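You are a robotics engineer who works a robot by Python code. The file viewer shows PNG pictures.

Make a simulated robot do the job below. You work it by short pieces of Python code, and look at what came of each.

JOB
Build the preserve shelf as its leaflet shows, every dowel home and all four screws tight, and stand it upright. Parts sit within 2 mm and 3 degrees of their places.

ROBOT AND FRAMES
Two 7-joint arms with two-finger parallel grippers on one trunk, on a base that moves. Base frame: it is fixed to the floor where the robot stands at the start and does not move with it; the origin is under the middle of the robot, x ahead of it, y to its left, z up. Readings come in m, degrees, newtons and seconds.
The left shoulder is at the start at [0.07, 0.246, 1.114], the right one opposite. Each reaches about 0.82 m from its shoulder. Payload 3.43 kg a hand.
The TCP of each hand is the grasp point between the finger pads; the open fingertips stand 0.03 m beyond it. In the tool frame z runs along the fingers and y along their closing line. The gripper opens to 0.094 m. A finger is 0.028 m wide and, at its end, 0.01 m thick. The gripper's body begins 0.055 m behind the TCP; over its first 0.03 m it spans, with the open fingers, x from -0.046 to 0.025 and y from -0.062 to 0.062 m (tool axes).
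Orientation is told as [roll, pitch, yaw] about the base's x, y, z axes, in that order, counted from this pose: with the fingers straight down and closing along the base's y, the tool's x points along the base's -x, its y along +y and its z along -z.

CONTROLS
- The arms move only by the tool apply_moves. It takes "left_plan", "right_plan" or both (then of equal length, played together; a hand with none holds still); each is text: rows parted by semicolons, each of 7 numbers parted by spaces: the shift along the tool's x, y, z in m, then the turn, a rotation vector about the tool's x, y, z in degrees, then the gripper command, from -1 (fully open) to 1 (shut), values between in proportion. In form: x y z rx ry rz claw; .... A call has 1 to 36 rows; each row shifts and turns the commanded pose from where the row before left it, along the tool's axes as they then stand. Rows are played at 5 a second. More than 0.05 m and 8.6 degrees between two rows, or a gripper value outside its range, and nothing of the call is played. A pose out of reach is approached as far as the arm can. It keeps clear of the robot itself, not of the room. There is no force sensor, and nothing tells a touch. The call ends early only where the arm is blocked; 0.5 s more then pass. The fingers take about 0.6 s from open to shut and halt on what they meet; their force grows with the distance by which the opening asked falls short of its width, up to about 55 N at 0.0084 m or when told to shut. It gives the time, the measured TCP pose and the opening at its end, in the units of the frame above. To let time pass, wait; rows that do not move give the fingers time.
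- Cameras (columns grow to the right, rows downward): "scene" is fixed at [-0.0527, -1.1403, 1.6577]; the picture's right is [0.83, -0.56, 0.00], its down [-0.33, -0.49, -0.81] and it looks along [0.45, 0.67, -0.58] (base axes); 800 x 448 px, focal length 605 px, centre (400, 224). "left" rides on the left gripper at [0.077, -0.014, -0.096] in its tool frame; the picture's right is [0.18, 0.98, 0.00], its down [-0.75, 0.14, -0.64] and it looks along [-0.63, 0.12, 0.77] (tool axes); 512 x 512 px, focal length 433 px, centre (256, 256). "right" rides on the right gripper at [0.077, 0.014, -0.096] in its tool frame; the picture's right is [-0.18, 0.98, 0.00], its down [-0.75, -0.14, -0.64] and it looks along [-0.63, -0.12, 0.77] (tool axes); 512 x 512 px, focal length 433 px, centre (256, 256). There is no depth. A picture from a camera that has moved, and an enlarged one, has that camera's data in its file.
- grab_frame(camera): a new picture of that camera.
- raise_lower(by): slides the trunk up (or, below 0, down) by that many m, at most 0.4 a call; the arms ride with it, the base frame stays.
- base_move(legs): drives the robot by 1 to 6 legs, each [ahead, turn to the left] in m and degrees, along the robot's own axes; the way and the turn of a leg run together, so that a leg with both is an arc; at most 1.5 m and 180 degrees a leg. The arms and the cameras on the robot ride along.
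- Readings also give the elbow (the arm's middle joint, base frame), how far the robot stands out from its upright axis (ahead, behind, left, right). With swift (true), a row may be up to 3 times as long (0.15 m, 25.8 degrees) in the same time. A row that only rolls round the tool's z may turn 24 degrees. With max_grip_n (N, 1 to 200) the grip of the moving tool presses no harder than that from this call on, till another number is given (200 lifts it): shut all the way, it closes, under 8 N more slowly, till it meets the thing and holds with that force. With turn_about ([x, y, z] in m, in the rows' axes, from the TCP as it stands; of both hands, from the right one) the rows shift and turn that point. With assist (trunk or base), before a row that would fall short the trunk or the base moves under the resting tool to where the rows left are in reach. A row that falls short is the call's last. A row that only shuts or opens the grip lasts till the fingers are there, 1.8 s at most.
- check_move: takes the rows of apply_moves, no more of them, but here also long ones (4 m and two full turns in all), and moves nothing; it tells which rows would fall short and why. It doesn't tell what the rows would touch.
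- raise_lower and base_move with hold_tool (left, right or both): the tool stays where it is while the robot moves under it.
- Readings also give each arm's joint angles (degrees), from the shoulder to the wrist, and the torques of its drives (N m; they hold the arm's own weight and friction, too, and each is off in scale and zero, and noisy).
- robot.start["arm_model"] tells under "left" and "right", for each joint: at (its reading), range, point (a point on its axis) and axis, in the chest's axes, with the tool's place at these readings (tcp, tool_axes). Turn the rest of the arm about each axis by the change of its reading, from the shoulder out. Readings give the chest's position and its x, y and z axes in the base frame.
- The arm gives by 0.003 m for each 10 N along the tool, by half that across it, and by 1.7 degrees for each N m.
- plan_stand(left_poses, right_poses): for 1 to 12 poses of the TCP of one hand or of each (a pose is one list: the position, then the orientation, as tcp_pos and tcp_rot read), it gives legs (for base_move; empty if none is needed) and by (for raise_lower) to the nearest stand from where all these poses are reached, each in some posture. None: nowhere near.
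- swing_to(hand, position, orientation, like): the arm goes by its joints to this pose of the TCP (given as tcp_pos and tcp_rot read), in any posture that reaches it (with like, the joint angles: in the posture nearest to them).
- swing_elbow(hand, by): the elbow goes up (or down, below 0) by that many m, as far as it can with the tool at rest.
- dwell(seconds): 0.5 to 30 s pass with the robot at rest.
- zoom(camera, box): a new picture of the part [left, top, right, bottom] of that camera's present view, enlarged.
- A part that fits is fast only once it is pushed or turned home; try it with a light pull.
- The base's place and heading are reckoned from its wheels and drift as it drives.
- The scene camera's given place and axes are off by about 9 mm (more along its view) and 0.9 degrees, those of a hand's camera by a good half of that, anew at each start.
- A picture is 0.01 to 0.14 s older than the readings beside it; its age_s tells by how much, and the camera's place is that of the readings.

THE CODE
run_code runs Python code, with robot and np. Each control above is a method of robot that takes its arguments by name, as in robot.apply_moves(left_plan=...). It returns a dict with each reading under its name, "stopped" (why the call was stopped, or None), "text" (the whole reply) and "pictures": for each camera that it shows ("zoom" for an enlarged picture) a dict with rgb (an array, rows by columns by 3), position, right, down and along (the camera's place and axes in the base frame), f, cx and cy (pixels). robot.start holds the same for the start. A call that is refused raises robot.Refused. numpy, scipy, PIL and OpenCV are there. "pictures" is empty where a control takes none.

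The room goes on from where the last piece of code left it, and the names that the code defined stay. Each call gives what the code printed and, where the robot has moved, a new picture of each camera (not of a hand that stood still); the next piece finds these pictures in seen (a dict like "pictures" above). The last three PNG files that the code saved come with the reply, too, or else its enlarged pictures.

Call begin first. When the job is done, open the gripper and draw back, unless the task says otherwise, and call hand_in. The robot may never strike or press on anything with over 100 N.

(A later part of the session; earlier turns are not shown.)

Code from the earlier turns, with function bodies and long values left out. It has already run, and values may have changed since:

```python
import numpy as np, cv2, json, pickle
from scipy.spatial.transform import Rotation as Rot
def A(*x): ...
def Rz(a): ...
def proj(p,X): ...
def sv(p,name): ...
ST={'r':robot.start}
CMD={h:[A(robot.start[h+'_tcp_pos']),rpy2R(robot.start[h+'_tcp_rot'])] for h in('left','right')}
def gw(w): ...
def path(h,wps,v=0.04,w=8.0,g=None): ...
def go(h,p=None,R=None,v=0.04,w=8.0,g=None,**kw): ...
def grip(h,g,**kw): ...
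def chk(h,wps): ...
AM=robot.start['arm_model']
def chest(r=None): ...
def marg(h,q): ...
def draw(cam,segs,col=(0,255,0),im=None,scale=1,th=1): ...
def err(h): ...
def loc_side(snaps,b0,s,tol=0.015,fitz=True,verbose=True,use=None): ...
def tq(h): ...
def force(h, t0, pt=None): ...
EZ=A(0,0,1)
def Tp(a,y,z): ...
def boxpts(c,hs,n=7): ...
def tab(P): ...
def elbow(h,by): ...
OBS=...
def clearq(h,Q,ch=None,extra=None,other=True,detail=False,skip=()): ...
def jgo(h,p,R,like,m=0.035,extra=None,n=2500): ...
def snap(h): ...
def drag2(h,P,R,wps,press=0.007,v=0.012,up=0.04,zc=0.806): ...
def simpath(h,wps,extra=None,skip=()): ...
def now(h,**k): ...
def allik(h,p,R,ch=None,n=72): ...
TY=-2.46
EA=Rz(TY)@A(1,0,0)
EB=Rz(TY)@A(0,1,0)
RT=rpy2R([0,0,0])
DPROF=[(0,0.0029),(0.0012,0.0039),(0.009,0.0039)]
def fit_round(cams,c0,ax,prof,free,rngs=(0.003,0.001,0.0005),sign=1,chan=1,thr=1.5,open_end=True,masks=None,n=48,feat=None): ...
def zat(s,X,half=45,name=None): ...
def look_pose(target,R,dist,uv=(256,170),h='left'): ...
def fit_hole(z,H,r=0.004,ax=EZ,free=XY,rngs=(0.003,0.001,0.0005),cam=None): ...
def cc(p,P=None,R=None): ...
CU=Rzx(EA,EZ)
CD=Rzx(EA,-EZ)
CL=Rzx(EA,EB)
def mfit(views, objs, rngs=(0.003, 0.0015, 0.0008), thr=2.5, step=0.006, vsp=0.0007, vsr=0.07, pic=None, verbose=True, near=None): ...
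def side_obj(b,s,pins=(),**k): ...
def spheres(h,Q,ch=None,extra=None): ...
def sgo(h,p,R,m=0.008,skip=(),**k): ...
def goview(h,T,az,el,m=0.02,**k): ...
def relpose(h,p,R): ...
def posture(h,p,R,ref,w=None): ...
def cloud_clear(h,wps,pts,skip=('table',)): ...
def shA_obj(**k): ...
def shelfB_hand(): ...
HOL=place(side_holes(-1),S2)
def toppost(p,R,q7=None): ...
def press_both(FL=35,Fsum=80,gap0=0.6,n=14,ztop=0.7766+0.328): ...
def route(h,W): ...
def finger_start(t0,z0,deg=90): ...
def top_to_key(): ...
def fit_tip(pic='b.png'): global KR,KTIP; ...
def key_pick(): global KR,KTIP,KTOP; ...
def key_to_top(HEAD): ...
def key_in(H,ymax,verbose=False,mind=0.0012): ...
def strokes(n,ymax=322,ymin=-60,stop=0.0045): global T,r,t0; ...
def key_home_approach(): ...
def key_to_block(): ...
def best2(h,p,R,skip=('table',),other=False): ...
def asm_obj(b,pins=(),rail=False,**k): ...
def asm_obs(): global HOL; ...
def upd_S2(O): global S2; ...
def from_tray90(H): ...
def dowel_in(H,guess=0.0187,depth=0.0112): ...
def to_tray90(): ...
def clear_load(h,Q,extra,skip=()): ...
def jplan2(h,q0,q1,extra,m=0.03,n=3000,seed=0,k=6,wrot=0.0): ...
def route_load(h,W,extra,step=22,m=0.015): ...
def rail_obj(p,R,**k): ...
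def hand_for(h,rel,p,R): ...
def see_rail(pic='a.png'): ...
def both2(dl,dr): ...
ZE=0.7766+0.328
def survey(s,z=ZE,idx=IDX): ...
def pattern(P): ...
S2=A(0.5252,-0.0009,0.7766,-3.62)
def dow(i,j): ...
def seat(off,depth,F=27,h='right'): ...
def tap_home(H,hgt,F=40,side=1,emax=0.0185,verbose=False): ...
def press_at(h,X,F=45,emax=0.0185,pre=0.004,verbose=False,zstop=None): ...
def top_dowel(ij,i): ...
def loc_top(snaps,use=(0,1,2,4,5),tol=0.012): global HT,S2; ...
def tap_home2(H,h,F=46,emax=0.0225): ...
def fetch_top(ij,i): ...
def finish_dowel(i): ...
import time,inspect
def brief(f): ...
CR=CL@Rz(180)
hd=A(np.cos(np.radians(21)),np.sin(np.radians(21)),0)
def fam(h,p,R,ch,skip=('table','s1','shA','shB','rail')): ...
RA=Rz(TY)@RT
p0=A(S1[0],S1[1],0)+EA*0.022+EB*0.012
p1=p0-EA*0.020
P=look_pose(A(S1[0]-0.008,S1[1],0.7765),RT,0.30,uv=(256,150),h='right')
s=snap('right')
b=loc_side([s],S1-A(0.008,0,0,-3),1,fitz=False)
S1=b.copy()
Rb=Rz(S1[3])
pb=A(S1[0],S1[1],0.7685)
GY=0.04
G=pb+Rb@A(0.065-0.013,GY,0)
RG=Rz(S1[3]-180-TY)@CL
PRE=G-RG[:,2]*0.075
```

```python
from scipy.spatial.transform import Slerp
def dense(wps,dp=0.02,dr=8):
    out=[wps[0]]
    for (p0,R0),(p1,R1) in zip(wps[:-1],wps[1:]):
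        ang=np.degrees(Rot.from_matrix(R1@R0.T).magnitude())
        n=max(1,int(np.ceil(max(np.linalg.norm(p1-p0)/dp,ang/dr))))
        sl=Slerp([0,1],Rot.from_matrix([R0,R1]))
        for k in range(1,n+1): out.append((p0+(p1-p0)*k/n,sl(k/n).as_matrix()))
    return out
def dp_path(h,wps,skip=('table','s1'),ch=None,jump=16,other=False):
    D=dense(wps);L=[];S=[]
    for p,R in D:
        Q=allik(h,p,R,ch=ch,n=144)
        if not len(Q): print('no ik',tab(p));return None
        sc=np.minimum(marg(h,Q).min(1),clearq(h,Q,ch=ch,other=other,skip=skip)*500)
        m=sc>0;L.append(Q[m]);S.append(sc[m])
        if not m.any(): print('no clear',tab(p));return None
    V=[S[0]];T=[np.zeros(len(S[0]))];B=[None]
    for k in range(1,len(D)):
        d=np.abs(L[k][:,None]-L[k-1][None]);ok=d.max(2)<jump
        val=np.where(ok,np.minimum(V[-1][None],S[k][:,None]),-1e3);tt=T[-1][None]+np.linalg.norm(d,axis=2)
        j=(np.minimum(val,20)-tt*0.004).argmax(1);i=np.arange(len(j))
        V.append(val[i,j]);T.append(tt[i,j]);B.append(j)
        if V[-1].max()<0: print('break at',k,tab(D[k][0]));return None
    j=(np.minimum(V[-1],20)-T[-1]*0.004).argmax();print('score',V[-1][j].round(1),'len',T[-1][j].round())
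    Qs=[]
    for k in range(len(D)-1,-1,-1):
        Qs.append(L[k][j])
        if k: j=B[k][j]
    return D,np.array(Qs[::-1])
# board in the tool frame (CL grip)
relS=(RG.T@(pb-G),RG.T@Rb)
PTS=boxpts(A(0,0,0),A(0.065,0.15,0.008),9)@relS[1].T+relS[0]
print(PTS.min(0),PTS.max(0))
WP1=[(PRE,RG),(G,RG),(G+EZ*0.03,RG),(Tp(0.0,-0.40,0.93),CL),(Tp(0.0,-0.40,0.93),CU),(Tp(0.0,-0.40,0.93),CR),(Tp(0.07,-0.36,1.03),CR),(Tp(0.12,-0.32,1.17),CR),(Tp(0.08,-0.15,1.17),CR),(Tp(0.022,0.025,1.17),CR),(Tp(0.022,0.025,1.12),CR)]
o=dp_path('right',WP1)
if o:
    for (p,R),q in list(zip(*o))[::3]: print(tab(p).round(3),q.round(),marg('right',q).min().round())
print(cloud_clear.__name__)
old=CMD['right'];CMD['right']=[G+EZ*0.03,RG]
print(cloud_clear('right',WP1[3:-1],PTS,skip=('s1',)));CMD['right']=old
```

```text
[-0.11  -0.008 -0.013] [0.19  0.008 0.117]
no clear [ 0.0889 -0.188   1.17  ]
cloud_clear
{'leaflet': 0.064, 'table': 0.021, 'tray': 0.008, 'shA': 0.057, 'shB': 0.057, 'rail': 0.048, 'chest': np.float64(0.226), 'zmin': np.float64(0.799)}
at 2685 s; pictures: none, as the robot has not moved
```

```python
WP1=[(PRE,RG),(G,RG),(G+EZ*0.05,RG),(Tp(0.0,-0.40,0.93),CL),(Tp(0.0,-0.40,0.93),CU),(Tp(0.0,-0.40,0.93),CR),(Tp(0.07,-0.36,1.03),CR),(Tp(0.12,-0.33,1.23),CR),(Tp(0.08,-0.15,1.23),CR),(Tp(0.022,0.025,1.21),CR),(Tp(0.022,0.025,1.12),CR)]
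o=dp_path('right',WP1[:-1])
if o:
    for (p,R),q in list(zip(*o))[::3]: print(tab(p).round(3),q.round(),marg('right',q).min().round())
old=CMD['right'];CMD['right']=[G+EZ*0.05,RG]
print(cloud_clear('right',WP1[3:-1],PTS,skip=('s1',)));CMD['right']=old
Q=allik('right',G,RG,n=36)
for q in Q:
    if q[1]<90 and q[5]<0: print(q.round())
```

```text
score 7.4 len 504.0
[-0.122 -0.382  0.768] [  54.  -14.   -9.   88.  -70. -152.   -4.] 9.0
[-0.066 -0.384  0.768] [  58.  -11.  -11.   85.  -84. -138.  -17.] 12.0
[-0.047 -0.385  0.802] [  65.   -9.   -9.   93.  -86. -140.  -15.] 14.0
[-0.033 -0.389  0.85 ] [  74.  -11.  -10.  105.  -85. -141.  -11.] 12.0
[-0.013 -0.396  0.898] [  84.  -11.  -12.  114.  -89. -139.  -10.] 12.0
[-0.   -0.4   0.93] [  90.   -8.  -12.  120.  -94. -139.   -3.] 15.0
[-0.   -0.4   0.93] [  90.   -8.  -12.  120.  -94. -139.   20.] 15.0
[-0.   -0.4   0.93] [  90.   -8.  -12.  120.  -94. -139.   42.] 15.0
[-0.   -0.4   0.93] [  90.   -8.  -12.  120.  -94. -139.   65.] 15.0
[-0.   -0.4   0.93] [  90.   -8.  -12.  120.  -94. -139.   87.] 15.0
[-0.   -0.4   0.93] [  91.   -4.  -10.  120.  -95. -144.  109.] 19.0
[-0.   -0.4   0.93] [  92.    3.   -7.  120.  -97. -149.  130.] 15.0
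[-0.   -0.4   0.93] [  93.   10.   -4.  120. -100. -154.  151.] 10.0
[ 0.01  -0.395  0.944] [  97.   11.   -3.  121. -105. -151.  160.] 12.0
[ 0.04  -0.377  0.987] [ 108.   10.   -4.  125. -115. -137.  147.] 19.0
[ 0.07 -0.36  1.03] [ 118.    8.   -4.  127. -123. -123.  135.] 17.0
[ 0.084 -0.352  1.085] [ 130.    7.   -5.  132. -129. -112.  127.] 12.0
[ 0.097 -0.344  1.139] [ 143.    9.   -5.  135. -135. -101.  115.] 9.0
[ 0.111 -0.336  1.194] [ 154.   10.   -4.  135. -138.  -88.  104.] 9.0
[ 0.116 -0.312  1.23 ] [ 160.    9.   -0.  134. -136.  -81.   96.] 10.0
[ 0.104 -0.258  1.23 ] [ 157.    7.   10.  131. -124.  -85.   92.] 13.0
[ 0.092 -0.204  1.23 ] [ 153.    3.   18.  126. -114.  -88.   89.] 17.0
[ 0.08 -0.15  1.23] [ 150.   -1.   26.  120. -106.  -91.   86.] 20.0
[ 0.063 -0.098  1.224] [144.  -4.  33. 113. -99. -97.  83.] 19.0
[ 0.045 -0.045  1.218] [ 139.  -10.   38.  104.  -94. -101.   81.] 13.0
[0.028 0.008 1.212] [ 132.  -14.   44.   94.  -91. -107.   78.] 9.0
{'leaflet': 0.064, 'table': 0.041, 'tray': 0.01, 'shA': 0.097, 'shB': 0.097, 'rail': 0.048, 'chest': np.float64(0.222), 'zmin': np.float64(0.819)}
[  60.    0.   -1.   84.  -95. -144.  -21.]
[  60.    7.    6.   84. -101. -150.  -23.]
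[  58.   14.   13.   84. -108. -153.  -26.]
[  56.   21.   21.   84. -119. -154.  -33.]
[  53.   28.   29.   84. -131. -151.  -42.]
[  48.   34.   39.   84. -146. -146.  -52.]
[  42.   39.   49.   84. -160. -140.  -63.]
[  15.   46.   89.   84.  158. -117.  -90.]
[   5.   46.  104.   84.  146. -109.  -97.]
[  -4.   43.  117.   84.  135. -101. -103.]
[ -12.   39.  129.   84.  124.  -92. -107.]
[ -19.   34.  140.   84.  113.  -84. -111.]
[  55.  -20.  -23.   84.  -83. -122.  -22.]
[  58.  -14.  -15.   84.  -86. -130.  -21.]
[  59.   -7.   -8.   84.  -90. -137.  -20.]
at 2685 s; pictures: none, as the robot has not moved
```

```python
cN,CN=chest()
RG2=RG@Rz(180)
for extra_back in (0,0.05):
  ch=(cN-hd*extra_back,CN)
  print('back',extra_back)
  W_a=[(G,RG),(G+EZ*0.05,RG),(Tp(0.0,-0.40,0.93),CL),(Tp(0.0,-0.40,0.93),CU),(Tp(0.03,-0.39,0.97),CR),(Tp(0.12,-0.36,1.08),CR),(Tp(0.17,-0.30,1.22),CR),(Tp(0.10,-0.15,1.22),CR),(Tp(0.022,0.025,1.19),CR),(Tp(0.022,0.025,1.135),CR)]
  o=dp_path('right',W_a,ch=ch,skip=('table','s1','shA','shB'))
  if o: print(o[1][0].round(),o[1][-1].round())
  W_b=[(G,RG2),(G+EZ*0.05,RG2),(Tp(0.02,-0.40,1.0),CR),(Tp(0.03,-0.40,1.0),CU),(Tp(0.05,-0.39,1.0),CL),(Tp(0.12,-0.36,1.08),CL),(Tp(0.17,-0.30,1.22),CL),(Tp(0.10,-0.15,1.22),CL),(Tp(0.022,0.025,1.19),CL),(Tp(0.022,0.025,1.135),CL)]
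  o=dp_path('right',W_b,ch=ch,skip=('table','s1','shA','shB'))
  if o: print(o[1][0].round(),o[1][-1].round())
```

```text
back 0
score 13.8 len 442.0
[  60.   -5.   -6.   84.  -91. -139.  -20.] [ 108.   -9.   52.   86. -102. -125.   82.]
score 13.0 len 473.0
[  48.   34.   39.   84. -146. -146.  128.] [ 108.   -9.   52.   86. -102. -125.  -98.]
back 0.05
score 13.8 len 409.0
[  63.    0.   -1.   79. -105. -132.  -34.] [ 102.   -9.   53.   74. -114. -115.   70.]
score 13.3 len 448.0
[  57.   25.   28.   79. -138. -137.  128.] [ 104.  -10.   52.   74. -112. -114. -109.]
at 2685 s; pictures: none, as the robot has not moved
```

```python
PRE=G-RG[:,2]*0.085
qP=posture('right',PRE,RG,[56,-8,-6,88,-85,-148,-10]);print(qP.round(),marg('right',qP).min())
sgo('right',A(0.33,-0.40,0.93),RT)
grip('right',gw(0.06))
jgo('right',PRE,RG,qP,m=0.06)
print(ST['r']['right_joint angles'],err('right'))
print(chk('right',W_a))
```

```text
[  53.  -16.  -10.   88.  -67. -152.   -3.] 7.322243200567073
goal [  53.  -15.  -10.   88.  -67. -153.   -2.] 0.0001 {'leaflet': 0.2, 'table': 0.097, 'tray': 0.182, 'tools': 0.467, 'post': 0.893, 'riser': 0.677, 'bench': 0.557, 's1': 0.033, 'shA': 0.368, 'shB': 0.25, 'rail': 0.17, 'chest': 0.073, 'col': 0.162, 'other': 0.374}
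plan clear 0.03 want 0.029 tcp box [ 0.28 -0.4   0.77] [ 0.33 -0.37  0.93]
right q [52.1, -18.4, -12.8, 88.0, -67.2, -147.0, -4.9]
[52.0, -18.6, -12.9, 88.0, -67.0, -147.1, -4.7] (array([-0.1987,  0.2192,  0.8271]), array([-0.1333,  0.0857, -0.1291]))
every row is in reach
at 2695 s; pictures: scene, right
```

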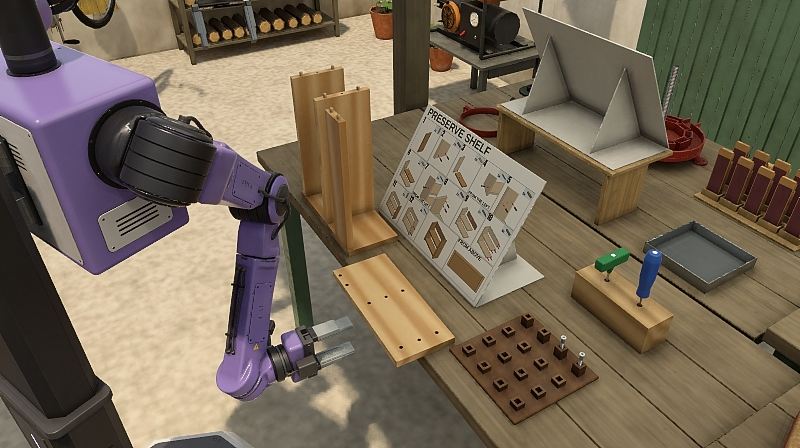

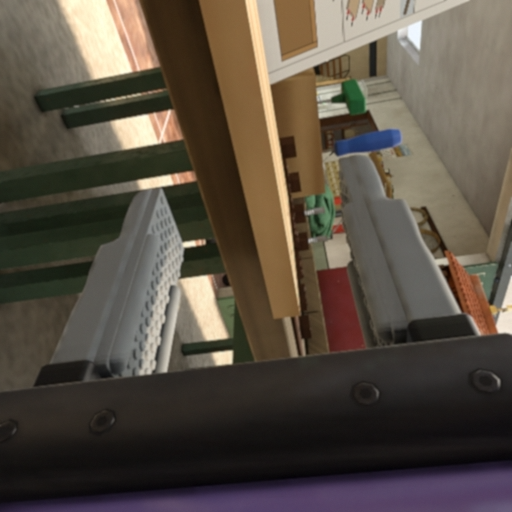

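```python
s=snap('right')
O=mfit([[s]],[side_obj(S1,1,sp=0.002,sr=0.5)],pic='f.png')
print(O[0][0],Rot.from_matrix(O[0][1]).as_euler('xyz',degrees=True))
go('right',G-RG[:,2]*0.03,RG,v=0.02)
go('right',G,RG,v=0.01)
print(err('right'),ST['r']['right_joint angles'])
```

```text
fit: [(0, 0, 0, 102, 86)]
  obj 0 d [-0.25  0.11  0.33 -0.03 -0.31 -0.25] sd [1.01 1.2  0.68 0.09 0.09 0.41]
[ 0.4395 -0.3469  0.7769] [  0.0025   0.3112 174.8934]
(array([0.3393, 0.6047, 0.0003]), array([-0.2362,  0.0801, -0.1954])) [59.0, -8.5, -9.7, 83.9, -89.2, -135.8, -20.6]
at 2697 s; pictures: scene, right, f.png
```

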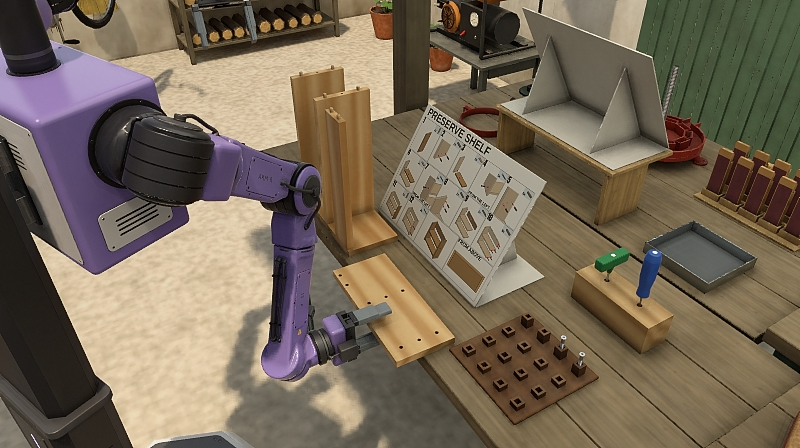

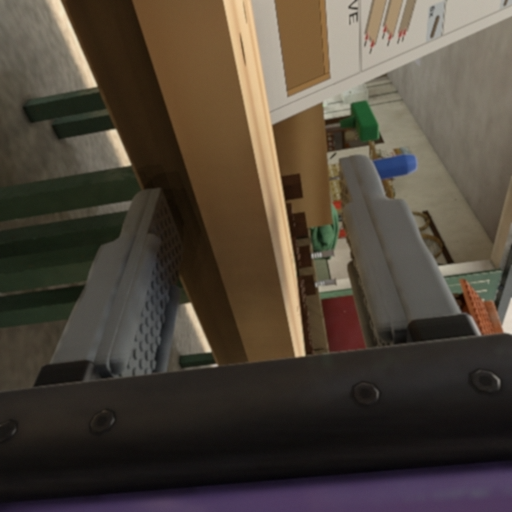

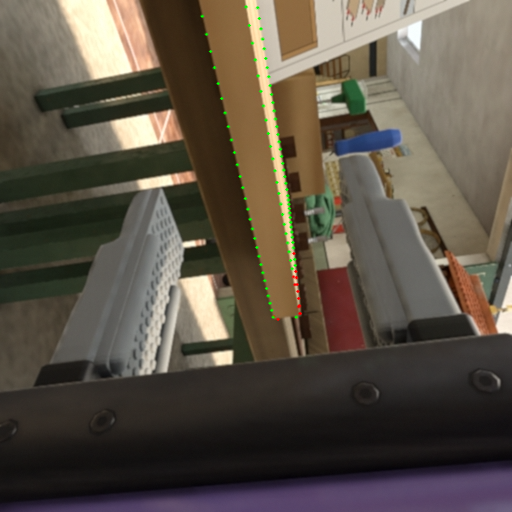

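```python
go('right',G+EZ*0.0008,RG,v=0.003)
grip('right',gw(0.03),max_grip_n=200)
grip('right',gw(0.021))
grip('right',1)
print(ST['r']['right_width'],err('right'))
t0=tq('right')
relS=relpose('right',A(S1[0],S1[1],0.7688),Rz(S1[3]-0.1))
go('right',G+EZ*0.01,RG,v=0.008)
go('right',G+EZ*0.06,RG,v=0.02)
print(ST['r']['right_width'],err('right'),force('right',t0),relS)
```

```text
0.0203 (array([-0.2097, -0.6076,  0.7533]), array([-0.0957,  0.2931, -0.136 ]))
0.0203 (array([ 0.3682,  0.4684, -0.4661]), array([-0.1231,  0.2183, -0.073 ])) (array([-0.3,  2.1, -5.3]), array([-0.26, -0.46, -0.26])) (array([ 0.0407, -0.0009,  0.0521]), array([[-0.0006, -1.    , -0.0021],
       [-0.005 , -0.0021,  1.    ],
       [-1.    ,  0.0006, -0.005 ]]))
at 2702 s; pictures: scene, right
```

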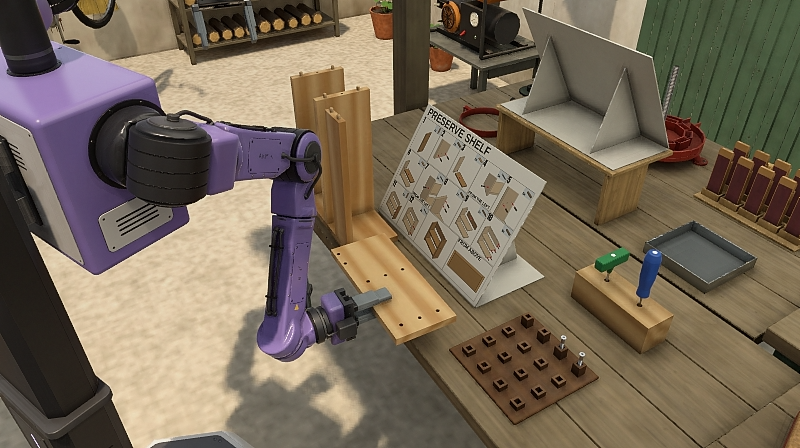

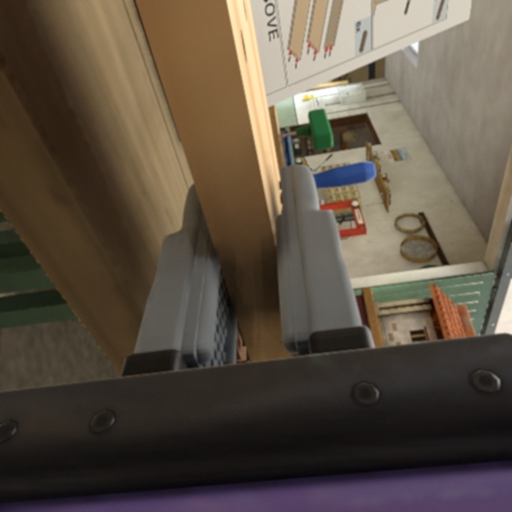

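```python
OBS.pop('s1')
W1=[(Tp(0.0,-0.40,0.93),CL),(Tp(0.0,-0.40,0.93),CU),(Tp(0.03,-0.39,0.97),CR)]
print(cloud_clear('right',W1,PTS,skip=()),chk('right',W1),simpath('right',W1))
go('right',*W1[0],v=0.03,w=4)
go('right',*W1[1],v=0.03,w=6)
print(ST['r']['right_joint angles'],ST['r']['right_width'])
sA=robot.grab_frame(camera='scene')['pictures']['scene']['rgb']
go('right',*W1[2],v=0.03,w=6)
print(ST['r']['right_joint angles'],ST['r']['right_width'],err('right'))
sv(sA,'a.png')
```

```text
{'leaflet': 0.064, 'table': 0.042, 'tray': 0.013, 'rail': 0.049, 'chest': np.float64(0.221), 'zmin': np.float64(0.82)} every row is in reach {'leaflet': 0.171, 'table': 0.039, 'tray': 0.115, 'tools': 0.311, 'post': 0.827, 'riser': 0.515, 'bench': 0.439, 'shA': 0.333, 'shB': 0.208, 'rail': 0.118, 'chest': 0.085, 'col': 0.17, 'other': 0.327}
[89.1, -8.8, -12.4, 118.5, -93.3, -139.1, 79.6] 0.0203
[102.0, 2.2, -8.2, 123.7, -107.5, -138.0, 156.8] 0.0203 (array([0.0417, 0.04  , 0.1573]), array([-0.1502, -0.0158,  0.1596]))
at 2711 s; pictures: scene, right, a.png
```

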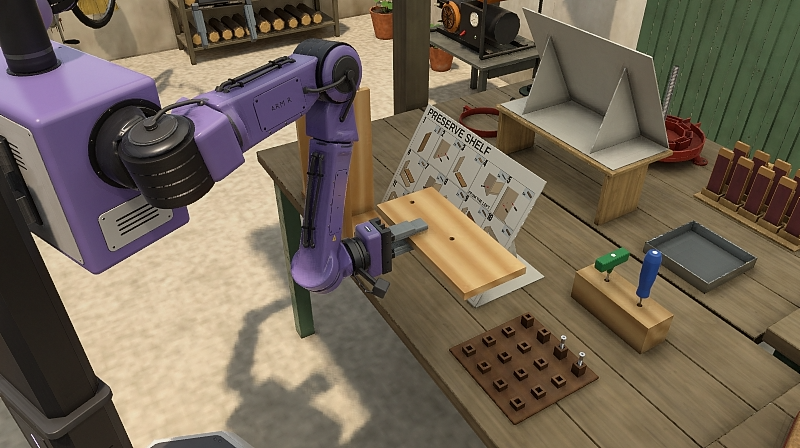

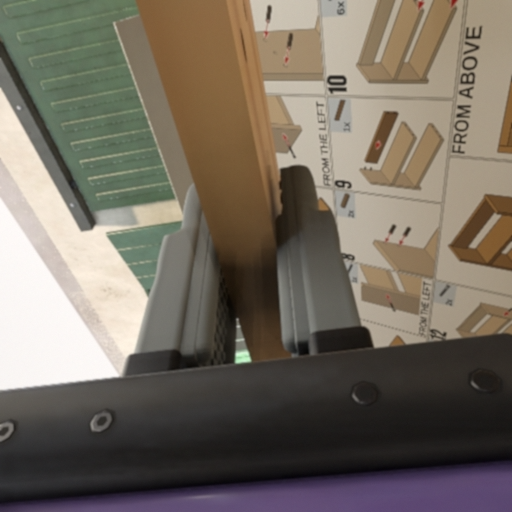

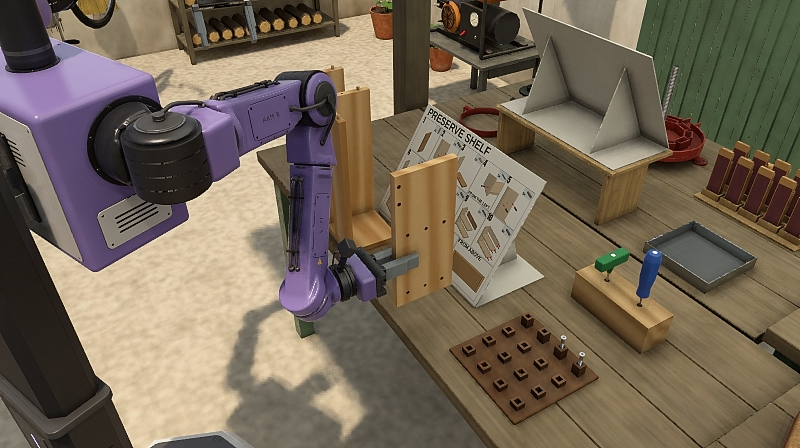

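```python
T=A(S2[0],S2[1]+0.04,ZE)
goview('left',T,110,50,m=0.03,dist=(0.28,0.36))
v1=snap('left')
goview('left',T,70,35,m=0.03,dist=(0.28,0.36))
v2=snap('left')
print(ST['r']['left_joint angles'])
sv(np.concatenate([v1['rgb'],v2['rgb']],1),'a.png')
O=mfit([[v1],[v2]],[asm_obj(S2,rail=True,sp=0.006,sr=[0.1,0.1,1.5])],rngs=(0.008,0.004,0.002,0.001),pic='f.png')
print(O[0][0],Rot.from_matrix(O[0][1]).as_euler('xyz',degrees=True))
```

```text
view (110, 50, 0.28) tcp [0.474 0.099 1.234] clear 0.091
view (76, 36, 0.28) tcp [0.532 0.147 1.204] clear 0.047
[92.1, 14.3, 108.1, 27.3, -24.9, -104.7, -135.8]
 fit: [(0, 0, 0, 408, 72), (1, 0, 0, 161, 83)]
  obj 0 d [ 0.75 -2.03  0.16 -0.13 -0.01 -1.1 ] sd [0.62 0.65 0.52 0.05 0.05 0.06]
[ 0.5254 -0.0088  0.7768] [-0.1273 -0.0177 -4.2754]
at 2715 s; pictures: scene, left, a.png, f.png
```

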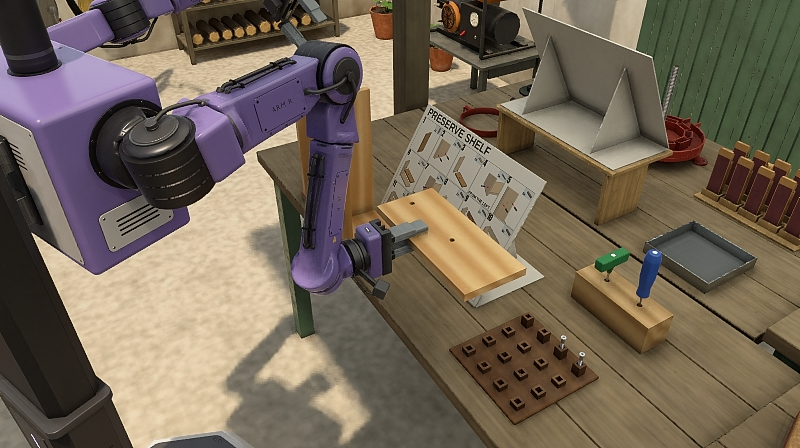

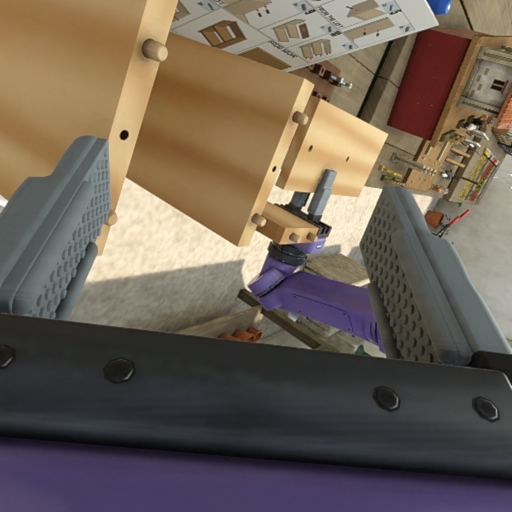

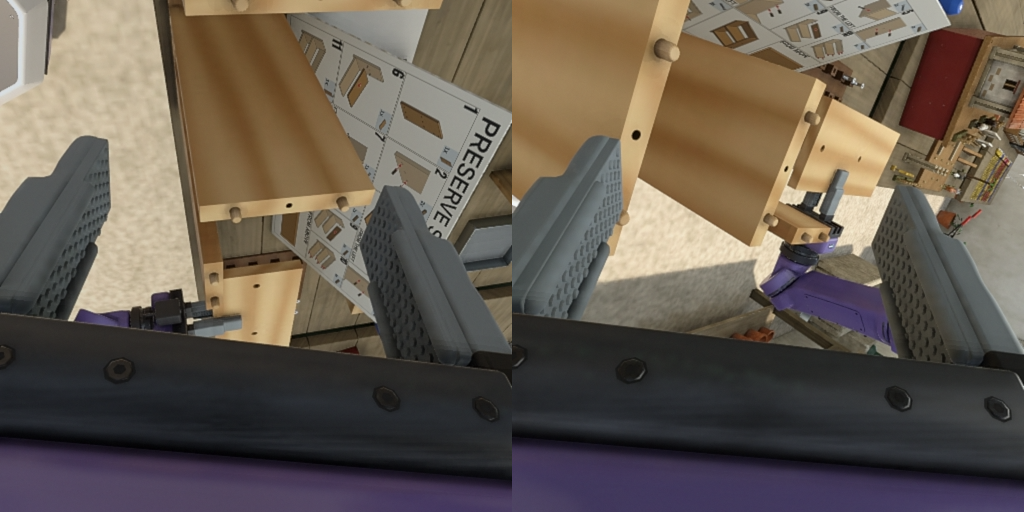

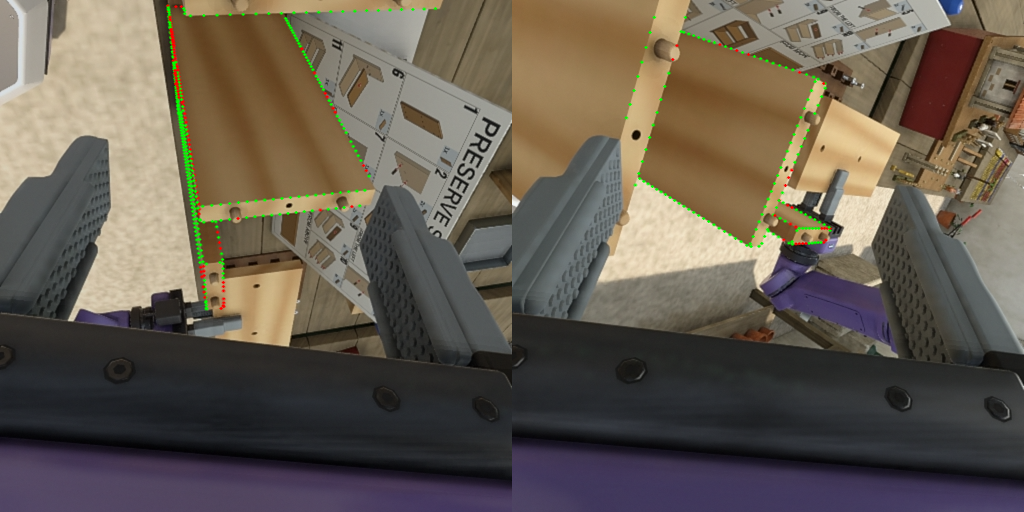

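```python
upd_S2(O[0])
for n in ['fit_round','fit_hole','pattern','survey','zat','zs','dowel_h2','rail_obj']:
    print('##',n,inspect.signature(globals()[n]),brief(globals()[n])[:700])
T=A(S2[0]-0.01,S2[1],ZE)
goview('left',T,150,72,m=0.03,dist=(0.33,0.42),uvv=(130,200),spread=12)
v3=snap('left')
```

```text
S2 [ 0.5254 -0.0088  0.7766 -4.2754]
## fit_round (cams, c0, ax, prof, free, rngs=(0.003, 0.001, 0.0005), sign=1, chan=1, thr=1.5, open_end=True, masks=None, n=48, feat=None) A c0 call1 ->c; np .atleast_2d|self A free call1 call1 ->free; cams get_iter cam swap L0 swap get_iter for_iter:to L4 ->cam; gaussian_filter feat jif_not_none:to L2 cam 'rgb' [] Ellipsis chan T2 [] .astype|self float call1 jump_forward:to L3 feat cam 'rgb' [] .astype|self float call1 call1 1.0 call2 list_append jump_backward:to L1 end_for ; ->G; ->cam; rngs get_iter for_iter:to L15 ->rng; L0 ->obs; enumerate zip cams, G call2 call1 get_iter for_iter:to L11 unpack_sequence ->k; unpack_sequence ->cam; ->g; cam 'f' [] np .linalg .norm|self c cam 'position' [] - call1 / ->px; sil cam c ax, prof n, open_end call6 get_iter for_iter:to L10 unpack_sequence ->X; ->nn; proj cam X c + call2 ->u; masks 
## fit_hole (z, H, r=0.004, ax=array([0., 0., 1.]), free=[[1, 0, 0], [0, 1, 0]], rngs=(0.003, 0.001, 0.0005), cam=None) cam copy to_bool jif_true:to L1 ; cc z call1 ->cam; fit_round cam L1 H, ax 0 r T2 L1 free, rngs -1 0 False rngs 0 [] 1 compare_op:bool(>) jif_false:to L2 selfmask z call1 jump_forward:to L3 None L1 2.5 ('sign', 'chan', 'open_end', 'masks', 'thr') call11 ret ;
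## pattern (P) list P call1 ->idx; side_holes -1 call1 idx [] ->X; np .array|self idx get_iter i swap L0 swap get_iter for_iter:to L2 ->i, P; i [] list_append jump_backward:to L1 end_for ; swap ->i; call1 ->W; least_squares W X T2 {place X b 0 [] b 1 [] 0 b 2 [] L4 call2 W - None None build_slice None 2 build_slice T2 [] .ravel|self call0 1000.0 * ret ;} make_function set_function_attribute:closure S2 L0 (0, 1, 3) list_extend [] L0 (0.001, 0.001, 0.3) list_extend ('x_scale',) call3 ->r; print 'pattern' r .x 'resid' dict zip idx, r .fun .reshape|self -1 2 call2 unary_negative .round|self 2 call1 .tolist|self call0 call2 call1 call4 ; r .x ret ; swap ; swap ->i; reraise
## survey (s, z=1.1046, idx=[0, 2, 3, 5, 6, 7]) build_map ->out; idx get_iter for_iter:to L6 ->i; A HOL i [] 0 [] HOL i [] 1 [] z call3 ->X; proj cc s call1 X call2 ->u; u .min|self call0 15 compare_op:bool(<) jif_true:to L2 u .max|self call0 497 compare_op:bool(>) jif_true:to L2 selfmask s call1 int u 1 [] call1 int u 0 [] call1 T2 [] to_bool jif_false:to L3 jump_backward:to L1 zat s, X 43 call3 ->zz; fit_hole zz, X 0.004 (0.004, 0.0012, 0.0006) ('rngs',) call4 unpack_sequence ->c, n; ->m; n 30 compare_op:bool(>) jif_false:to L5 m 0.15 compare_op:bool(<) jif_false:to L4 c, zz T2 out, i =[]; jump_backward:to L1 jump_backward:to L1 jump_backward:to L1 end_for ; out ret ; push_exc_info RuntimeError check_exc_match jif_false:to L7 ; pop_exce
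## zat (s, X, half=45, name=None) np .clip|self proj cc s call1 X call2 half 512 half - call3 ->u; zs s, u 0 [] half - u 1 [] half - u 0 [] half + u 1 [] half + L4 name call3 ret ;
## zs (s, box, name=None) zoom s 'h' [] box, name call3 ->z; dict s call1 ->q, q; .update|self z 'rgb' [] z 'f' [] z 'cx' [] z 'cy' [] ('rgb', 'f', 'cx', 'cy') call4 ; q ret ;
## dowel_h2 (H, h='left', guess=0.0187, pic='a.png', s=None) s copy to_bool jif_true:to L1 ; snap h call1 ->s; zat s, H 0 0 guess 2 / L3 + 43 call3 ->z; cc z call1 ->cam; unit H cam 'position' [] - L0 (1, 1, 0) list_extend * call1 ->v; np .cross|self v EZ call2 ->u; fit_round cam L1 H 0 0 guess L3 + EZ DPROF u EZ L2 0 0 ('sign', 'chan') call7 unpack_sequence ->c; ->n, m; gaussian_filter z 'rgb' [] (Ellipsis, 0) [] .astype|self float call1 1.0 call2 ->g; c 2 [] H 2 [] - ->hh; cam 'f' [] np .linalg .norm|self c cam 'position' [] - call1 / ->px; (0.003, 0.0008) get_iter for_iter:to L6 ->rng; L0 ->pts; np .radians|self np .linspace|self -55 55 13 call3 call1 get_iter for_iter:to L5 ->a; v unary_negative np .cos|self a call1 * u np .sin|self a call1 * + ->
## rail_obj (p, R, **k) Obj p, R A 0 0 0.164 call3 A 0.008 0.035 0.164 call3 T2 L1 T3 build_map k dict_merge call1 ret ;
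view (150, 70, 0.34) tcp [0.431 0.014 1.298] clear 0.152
at 2718 s; pictures: scene, left
```

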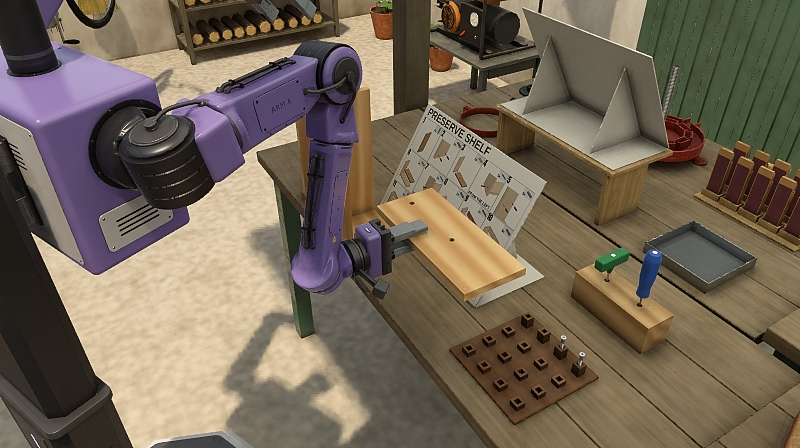

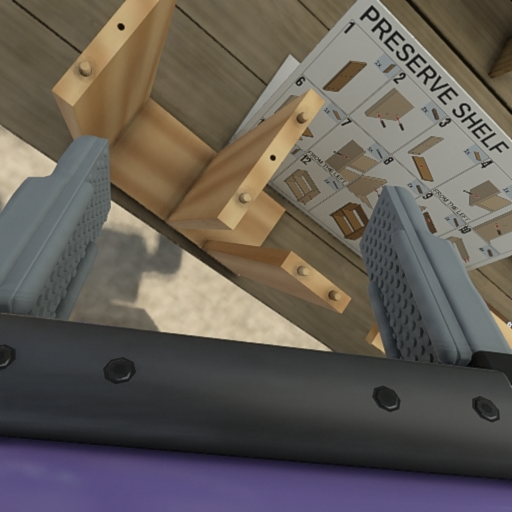

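```python
print(DPROF)
HT=HOL+[0,0,0.328]
res={};ims=[]
for i in (0,1,3,4,5,6,7):
    X=A(HT[i][0],HT[i][1],ZE)
    z=zat(v3,X,30)
    cam=cc(z)
    if i in (1,4):
        c,n,m=fit_hole(z,X,0.0025,rngs=(0.002,0.001,0.0005))
        cz=c
        im=draw(cam,[],im=z['rgb'].copy()) if False else z['rgb'].copy()
        ring=[c+A(np.cos(a),np.sin(a),0)*0.0025 for a in np.linspace(0,6.28,24)]
    else:
        c,n,m=fit_round([cam],X+[0,0,0.009],EZ,DPROF,[[1,0,0],[0,1,0]],rngs=(0.002,0.001,0.0005),sign=0,chan=0)
        im=z['rgb'].copy()
        ring=[c+A(np.cos(a)*r_,np.sin(a)*r_,dz) for a in np.linspace(0,6.28,24) for dz,r_ in ((0,0.003),(-0.009,0.004))]
    for u in proj(cam,np.array(ring)): cv2.circle(im,tuple(int(x) for x in u),2,(0,255,0),-1)
    ims.append(cv2.resize(im,(340,340)));res[i]=c
    print(i,((c-X)*1000).round(2),n,round(m,3))
ims.append(ims[0]*0)
sv(np.concatenate([np.concatenate(ims[:4],1),np.concatenate(ims[4:],1)],0),'a.png')
pattern(res)
```

```text
[(0, 0.0029), (0.0012, 0.0039), (0.009, 0.0039)]
0 [-1.39 -0.03  9.  ] 27 0.04
1 [-0.97  0.34  0.  ] 48 0.08
3 [-1.47  0.67  9.  ] 26 0.12
4 [-0.91  0.41  0.  ] 48 0.07
5 [-1.57  0.68  9.  ] 29 0.08
6 [-0.77  1.1   9.  ] 27 0.11
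7 [-0.75  1.13  9.  ] 28 0.11
pattern [ 0.5243 -0.0082 -4.2452] resid {0: [-0.2, -0.64], 1: [0.21, -0.29], 3: [-0.35, 0.07], 4: [0.2, -0.21], 5: [-0.46, 0.03], 6: [0.31, 0.51], 7: [0.3, 0.54]}
at 2718 s; pictures: a.png
```

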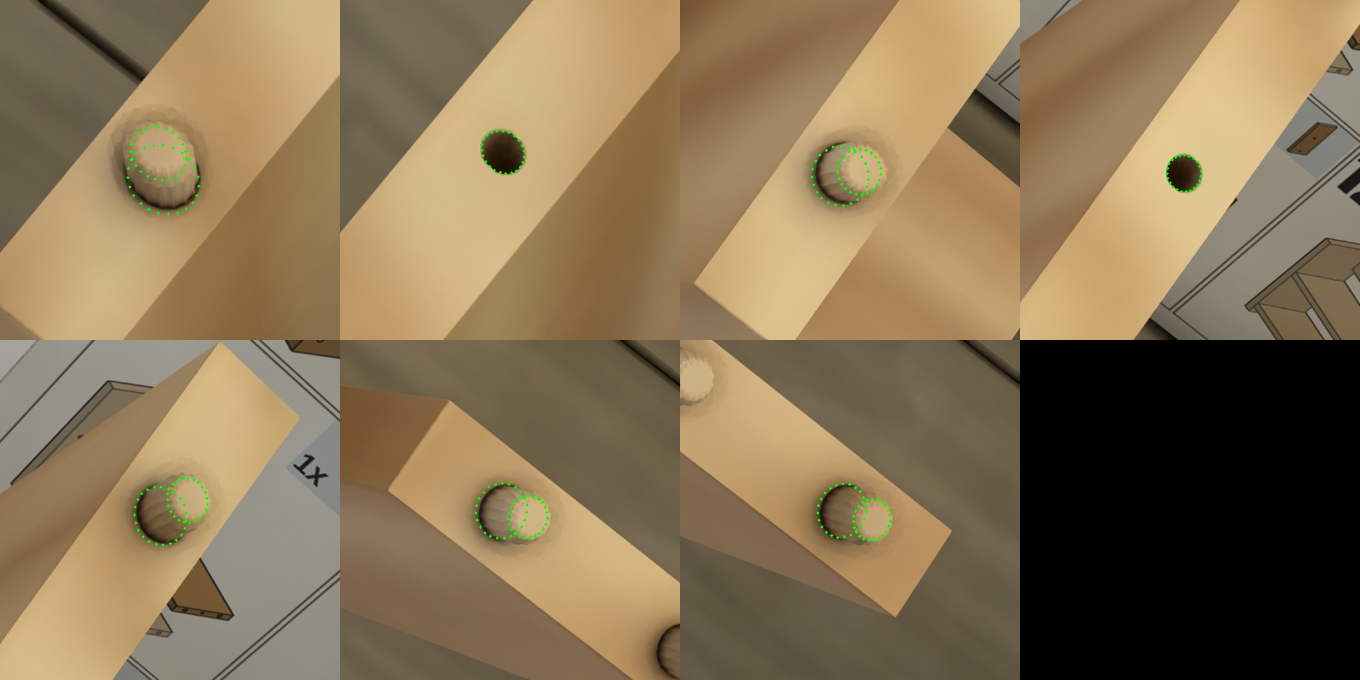

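```python
S2=A(0.5248,-0.0085,0.7766,-4.26);asm_obs();HT=HOL+[0,0,0.328]
t=tab((HOL[6]+HOL[7])/2);OBS['rail']=(A(t[0]-0.011,t[1]-0.037,0.76),A(t[0]+0.011,t[1]+0.037,1.115))
T=A(HT[1][0],HT[1][1]-0.03,ZE+0.02)
goview('left',T,115,20,m=0.03,dist=(0.28,0.34),uvv=(110,200),spread=10)
RS=Rz(S2[3])@np.diag([-1.,1,-1])      # target orientation of the side
def S1t(gap): return A(S2[0],S2[1],ZE+gap)   # inner-face centre
relF=(relS[0]+relS[1]@A(0,0,0.008),relS[1])
pT,RTg=hand_for('right',relF,S1t(0.075),RS);print(pT,tab(pT),RTg)
W2=[(Tp(0.12,-0.36,1.08),CR),(Tp(0.17,-0.31,1.23),CR),(Tp(0.10,-0.15,1.225),CR),(pT+EZ*0.015,RTg)]
print(cloud_clear('right',W2,PTS,skip=()),chk('right',W2),simpath('right',W2))
```

```text
view (115, 20, 0.29) tcp [0.434 0.203 1.179] clear 0.075
[0.4759 0.036  1.1863] [0.0264 0.0371 1.1863] [[-0.0737  0.0048  0.9973]
 [-0.9973 -0.0025 -0.0736]
 [ 0.0021 -1.      0.005 ]]
{'leaflet': 0.093, 'tray': 0.149, 'shA': 0.088, 'shB': 0.089, 'rail': 0.079, 'chest': np.float64(0.278), 'zmin': np.float64(0.969)} every row is in reach {'leaflet': 0.158, 'table': 0.132, 'tray': 0.158, 'tools': 0.268, 'post': 0.556, 'riser': 0.375, 'bench': 0.441, 'shA': 0.063, 'shB': 0.034, 'rail': 0.025, 'chest': 0.031, 'col': 0.067, 'other': 0.071}
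at 2721 s; pictures: scene, left
```

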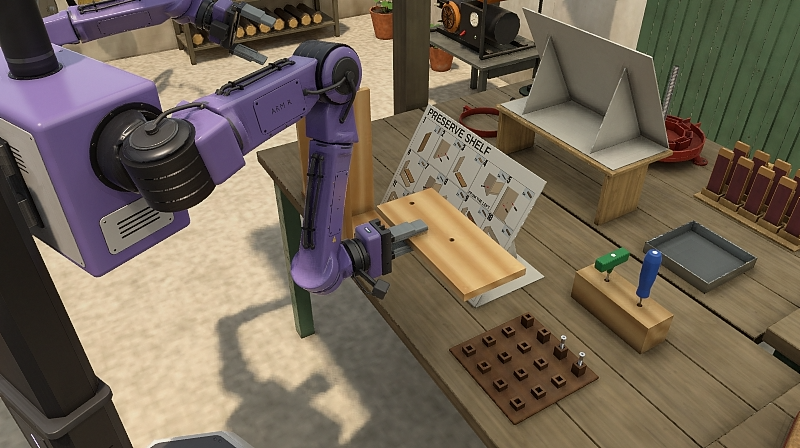

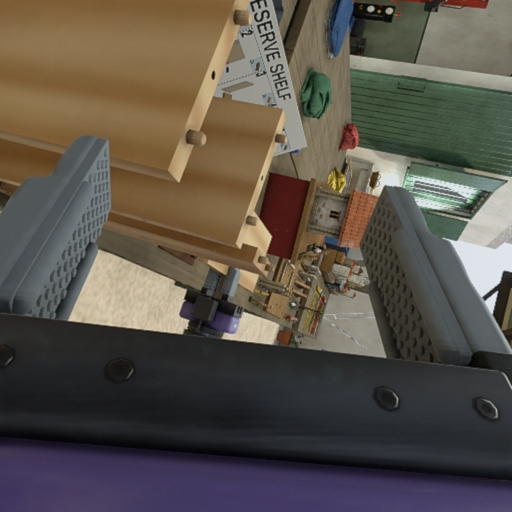

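```python
sgo('left',CMD['left'][0]+A(-0.02,0.09,0),CMD['left'][1])
def vs_other(h,wps,pts):
    o='left' if h=='right' else 'right'
    So,ro=spheres(o,A(ST['r'][o+'_joint angles']))
    W=np.concatenate([pts@R.T+p for p,R,g in path(h,wps,0.02,6)])
    return round(float((np.linalg.norm(W[:,None]-So[0][None],axis=-1)-ro).min()),3)
W2=[(Tp(0.12,-0.36,1.08),CR),(Tp(0.17,-0.31,1.235),CR),(Tp(0.09,-0.15,1.235),CR),(pT+EZ*0.025,RTg)]
print(vs_other('right',W2,PTS),chk('right',W2),simpath('right',W2))
for w in W2[:2]:
    go('right',*w,v=0.03,w=4);print(ST['r']['right_joint angles'],now('right'))
```

```text
0.104 every row is in reach {'leaflet': 0.158, 'table': 0.132, 'tray': 0.158, 'tools': 0.268, 'post': 0.556, 'riser': 0.375, 'bench': 0.441, 'shA': 0.07, 'shB': 0.045, 'rail': 0.036, 'chest': 0.028, 'col': 0.056, 'other': 0.155}
[127.0, -6.2, -13.0, 126.0, -129.4, -100.2, 133.3] {'leaflet': 0.157, 'table': 0.224, 'tray': 0.229, 'tools': 0.268, 'post': 0.824, 'riser': 0.424, 'bench': 0.468, 'shA': 0.415, 'shB': 0.276, 'rail': 0.158, 'chest': 0.097, 'col': 0.144, 'other': 0.496}
[153.6, -10.2, -10.0, 122.9, -140.3, -65.0, 108.8] {'leaflet': 0.195, 'table': 0.38, 'tray': 0.39, 'tools': 0.353, 'post': 0.757, 'riser': 0.374, 'bench': 0.56, 'shA': 0.377, 'shB': 0.242, 'rail': 0.143, 'chest': 0.075, 'col': 0.118, 'other': 0.492}
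at 2726 s; pictures: scene, right, left
```

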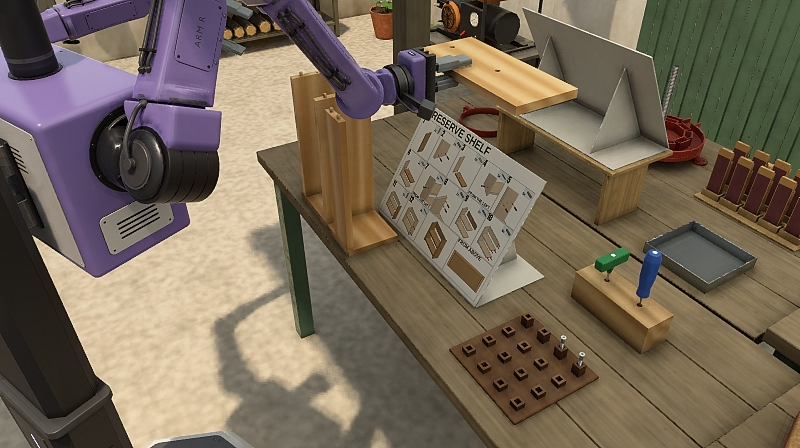

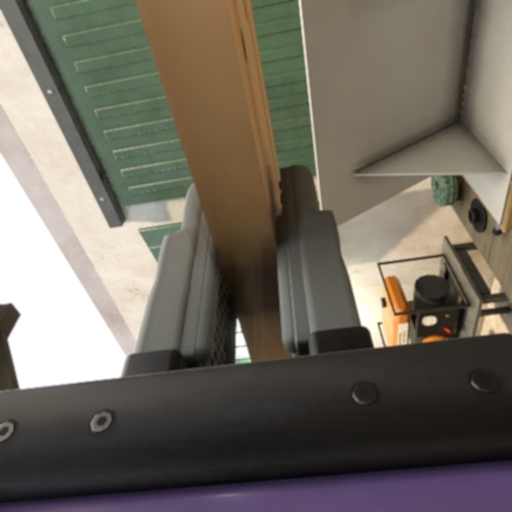

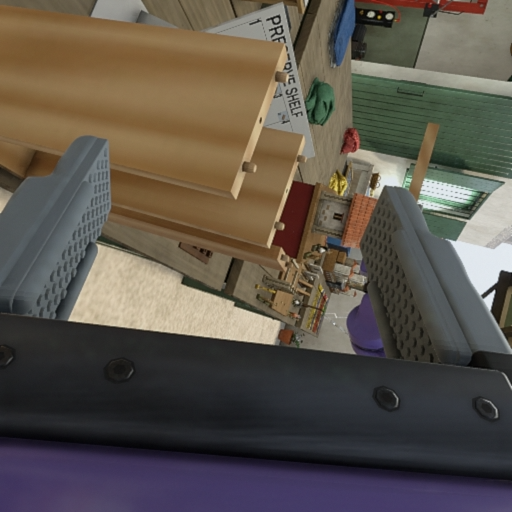

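```python
go('right',*W2[2],v=0.03,w=4);print(ST['r']['right_joint angles'],now('right'))
Q=allik('right',*W2[2],n=36);q=A(ST['r']['right_joint angles'])
for x in Q[np.argsort(np.linalg.norm(Q-q,axis=1))[:7]]: print(x.round(),clearq('right',x).round(3))
Q=allik('right',pT-EZ*0.07,RTg,n=36)
for x in Q[np.argsort(np.linalg.norm(Q-q,axis=1))[:9]]: print('put',x.round(),clearq('right',x,skip=('shA','shB')).round(3))
print(ST['r']['right_elbow'] if 'right_elbow' in ST['r'] else [k for k in ST['r']])
```

```text
[154.0, -9.2, 21.3, 118.8, -106.0, -80.9, 86.5] {'leaflet': 0.264, 'table': 0.379, 'tray': 0.459, 'tools': 0.495, 'post': 0.654, 'riser': 0.455, 'bench': 0.698, 'shA': 0.223, 'shB': 0.101, 'rail': 0.042, 'chest': 0.067, 'col': 0.108, 'other': 0.343}
[ 154.  -10.   21.  119. -106.  -80.   87.] [0.043]
[ 151.   -1.   25.  119. -107.  -88.   84.] [0.043]
[ 157.  -18.   18.  119. -105.  -72.   89.] [0.035]
[ 147.    7.   29.  119. -109.  -96.   81.] [0.043]
[ 142.   15.   35.  119. -111. -102.   78.] [0.043]
[ 136.   22.   41.  119. -113. -109.   74.] [0.043]
[ 129.   28.   48.  119. -117. -114.   70.] [0.043]
put [ 112.  -19.   43.   80.  -95. -117.   83.] [0.058]
put [ 107.  -14.   49.   80. -100. -123.   82.] [0.058]
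put [ 101.  -10.   55.   80. -106. -128.   80.] [0.058]
put [  95.   -6.   61.   80. -112. -132.   77.] [0.058]
put [  89.   -3.   68.   80. -120. -135.   73.] [0.058]
put [  83.   -1.   75.   80. -129. -136.   67.] [0.058]
put [  76.    0.   82.   80. -140. -135.   60.] [0.058]
put [  69.    1.   90.   80. -151. -132.   52.] [0.058]
put [  62.    0.   97.   80. -163. -128.   44.] [0.058]
[0.1945, -0.2981, 1.4951]
at 2728 s; pictures: scene, right
```

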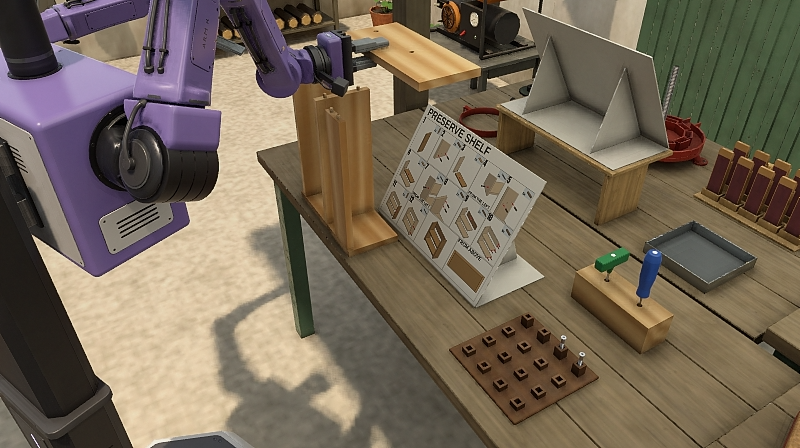

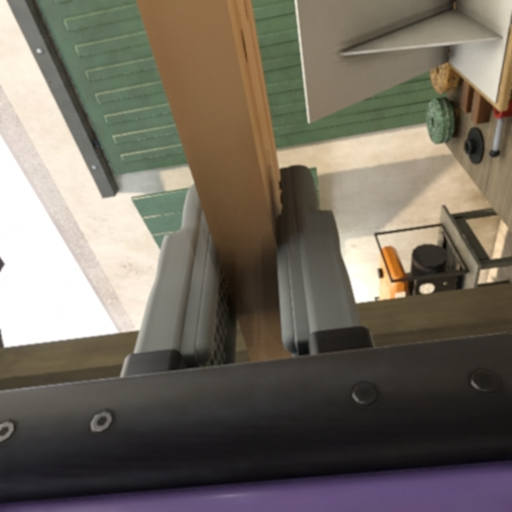

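```python
elbow('right',-0.06);print(ST['r']['right_joint angles'],now('right'),err('right'))
print(chk('right',W2[3:]),simpath('right',W2[3:]))
go('right',*W2[3],v=0.03,w=4);print(ST['r']['right_joint angles'],now('right'),err('right'))
```

```text
right q [135.6, 21.9, 40.6, 118.7, -113.7, -108.8, 74.1] elbow [0.3028, -0.4139, 1.4328] (array([ 0.1852, -0.0333,  0.4158]), array([-0.1003, -0.1097,  0.0271]))
[135.6, 21.9, 40.6, 118.7, -113.7, -108.8, 74.1] {'leaflet': 0.264, 'table': 0.38, 'tray': 0.46, 'tools': 0.495, 'post': 0.653, 'riser': 0.455, 'bench': 0.625, 'shA': 0.223, 'shB': 0.101, 'rail': 0.043, 'chest': 0.145, 'col': 0.184, 'other': 0.342} (array([ 0.1852, -0.0333,  0.4158]), array([-0.1003, -0.1097,  0.0271]))
every row is in reach {'leaflet': 0.268, 'table': 0.359, 'tray': 0.47, 'tools': 0.511, 'post': 0.556, 'riser': 0.461, 'bench': 0.631, 'shA': 0.07, 'shB': 0.045, 'rail': 0.036, 'chest': 0.075, 'col': 0.127, 'other': 0.155}
[119.8, -10.6, 53.4, 84.9, -95.3, -119.6, 73.5] {'leaflet': 0.305, 'table': 0.357, 'tray': 0.547, 'tools': 0.639, 'post': 0.555, 'riser': 0.518, 'bench': 0.68, 'shA': 0.068, 'shB': 0.069, 'rail': 0.096, 'chest': 0.075, 'col': 0.127, 'other': 0.154} (array([ 0.6762,  0.5885, -1.2461]), array([-0.3128, -0.0945,  0.0738]))
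at 2731 s; pictures: scene, right
```

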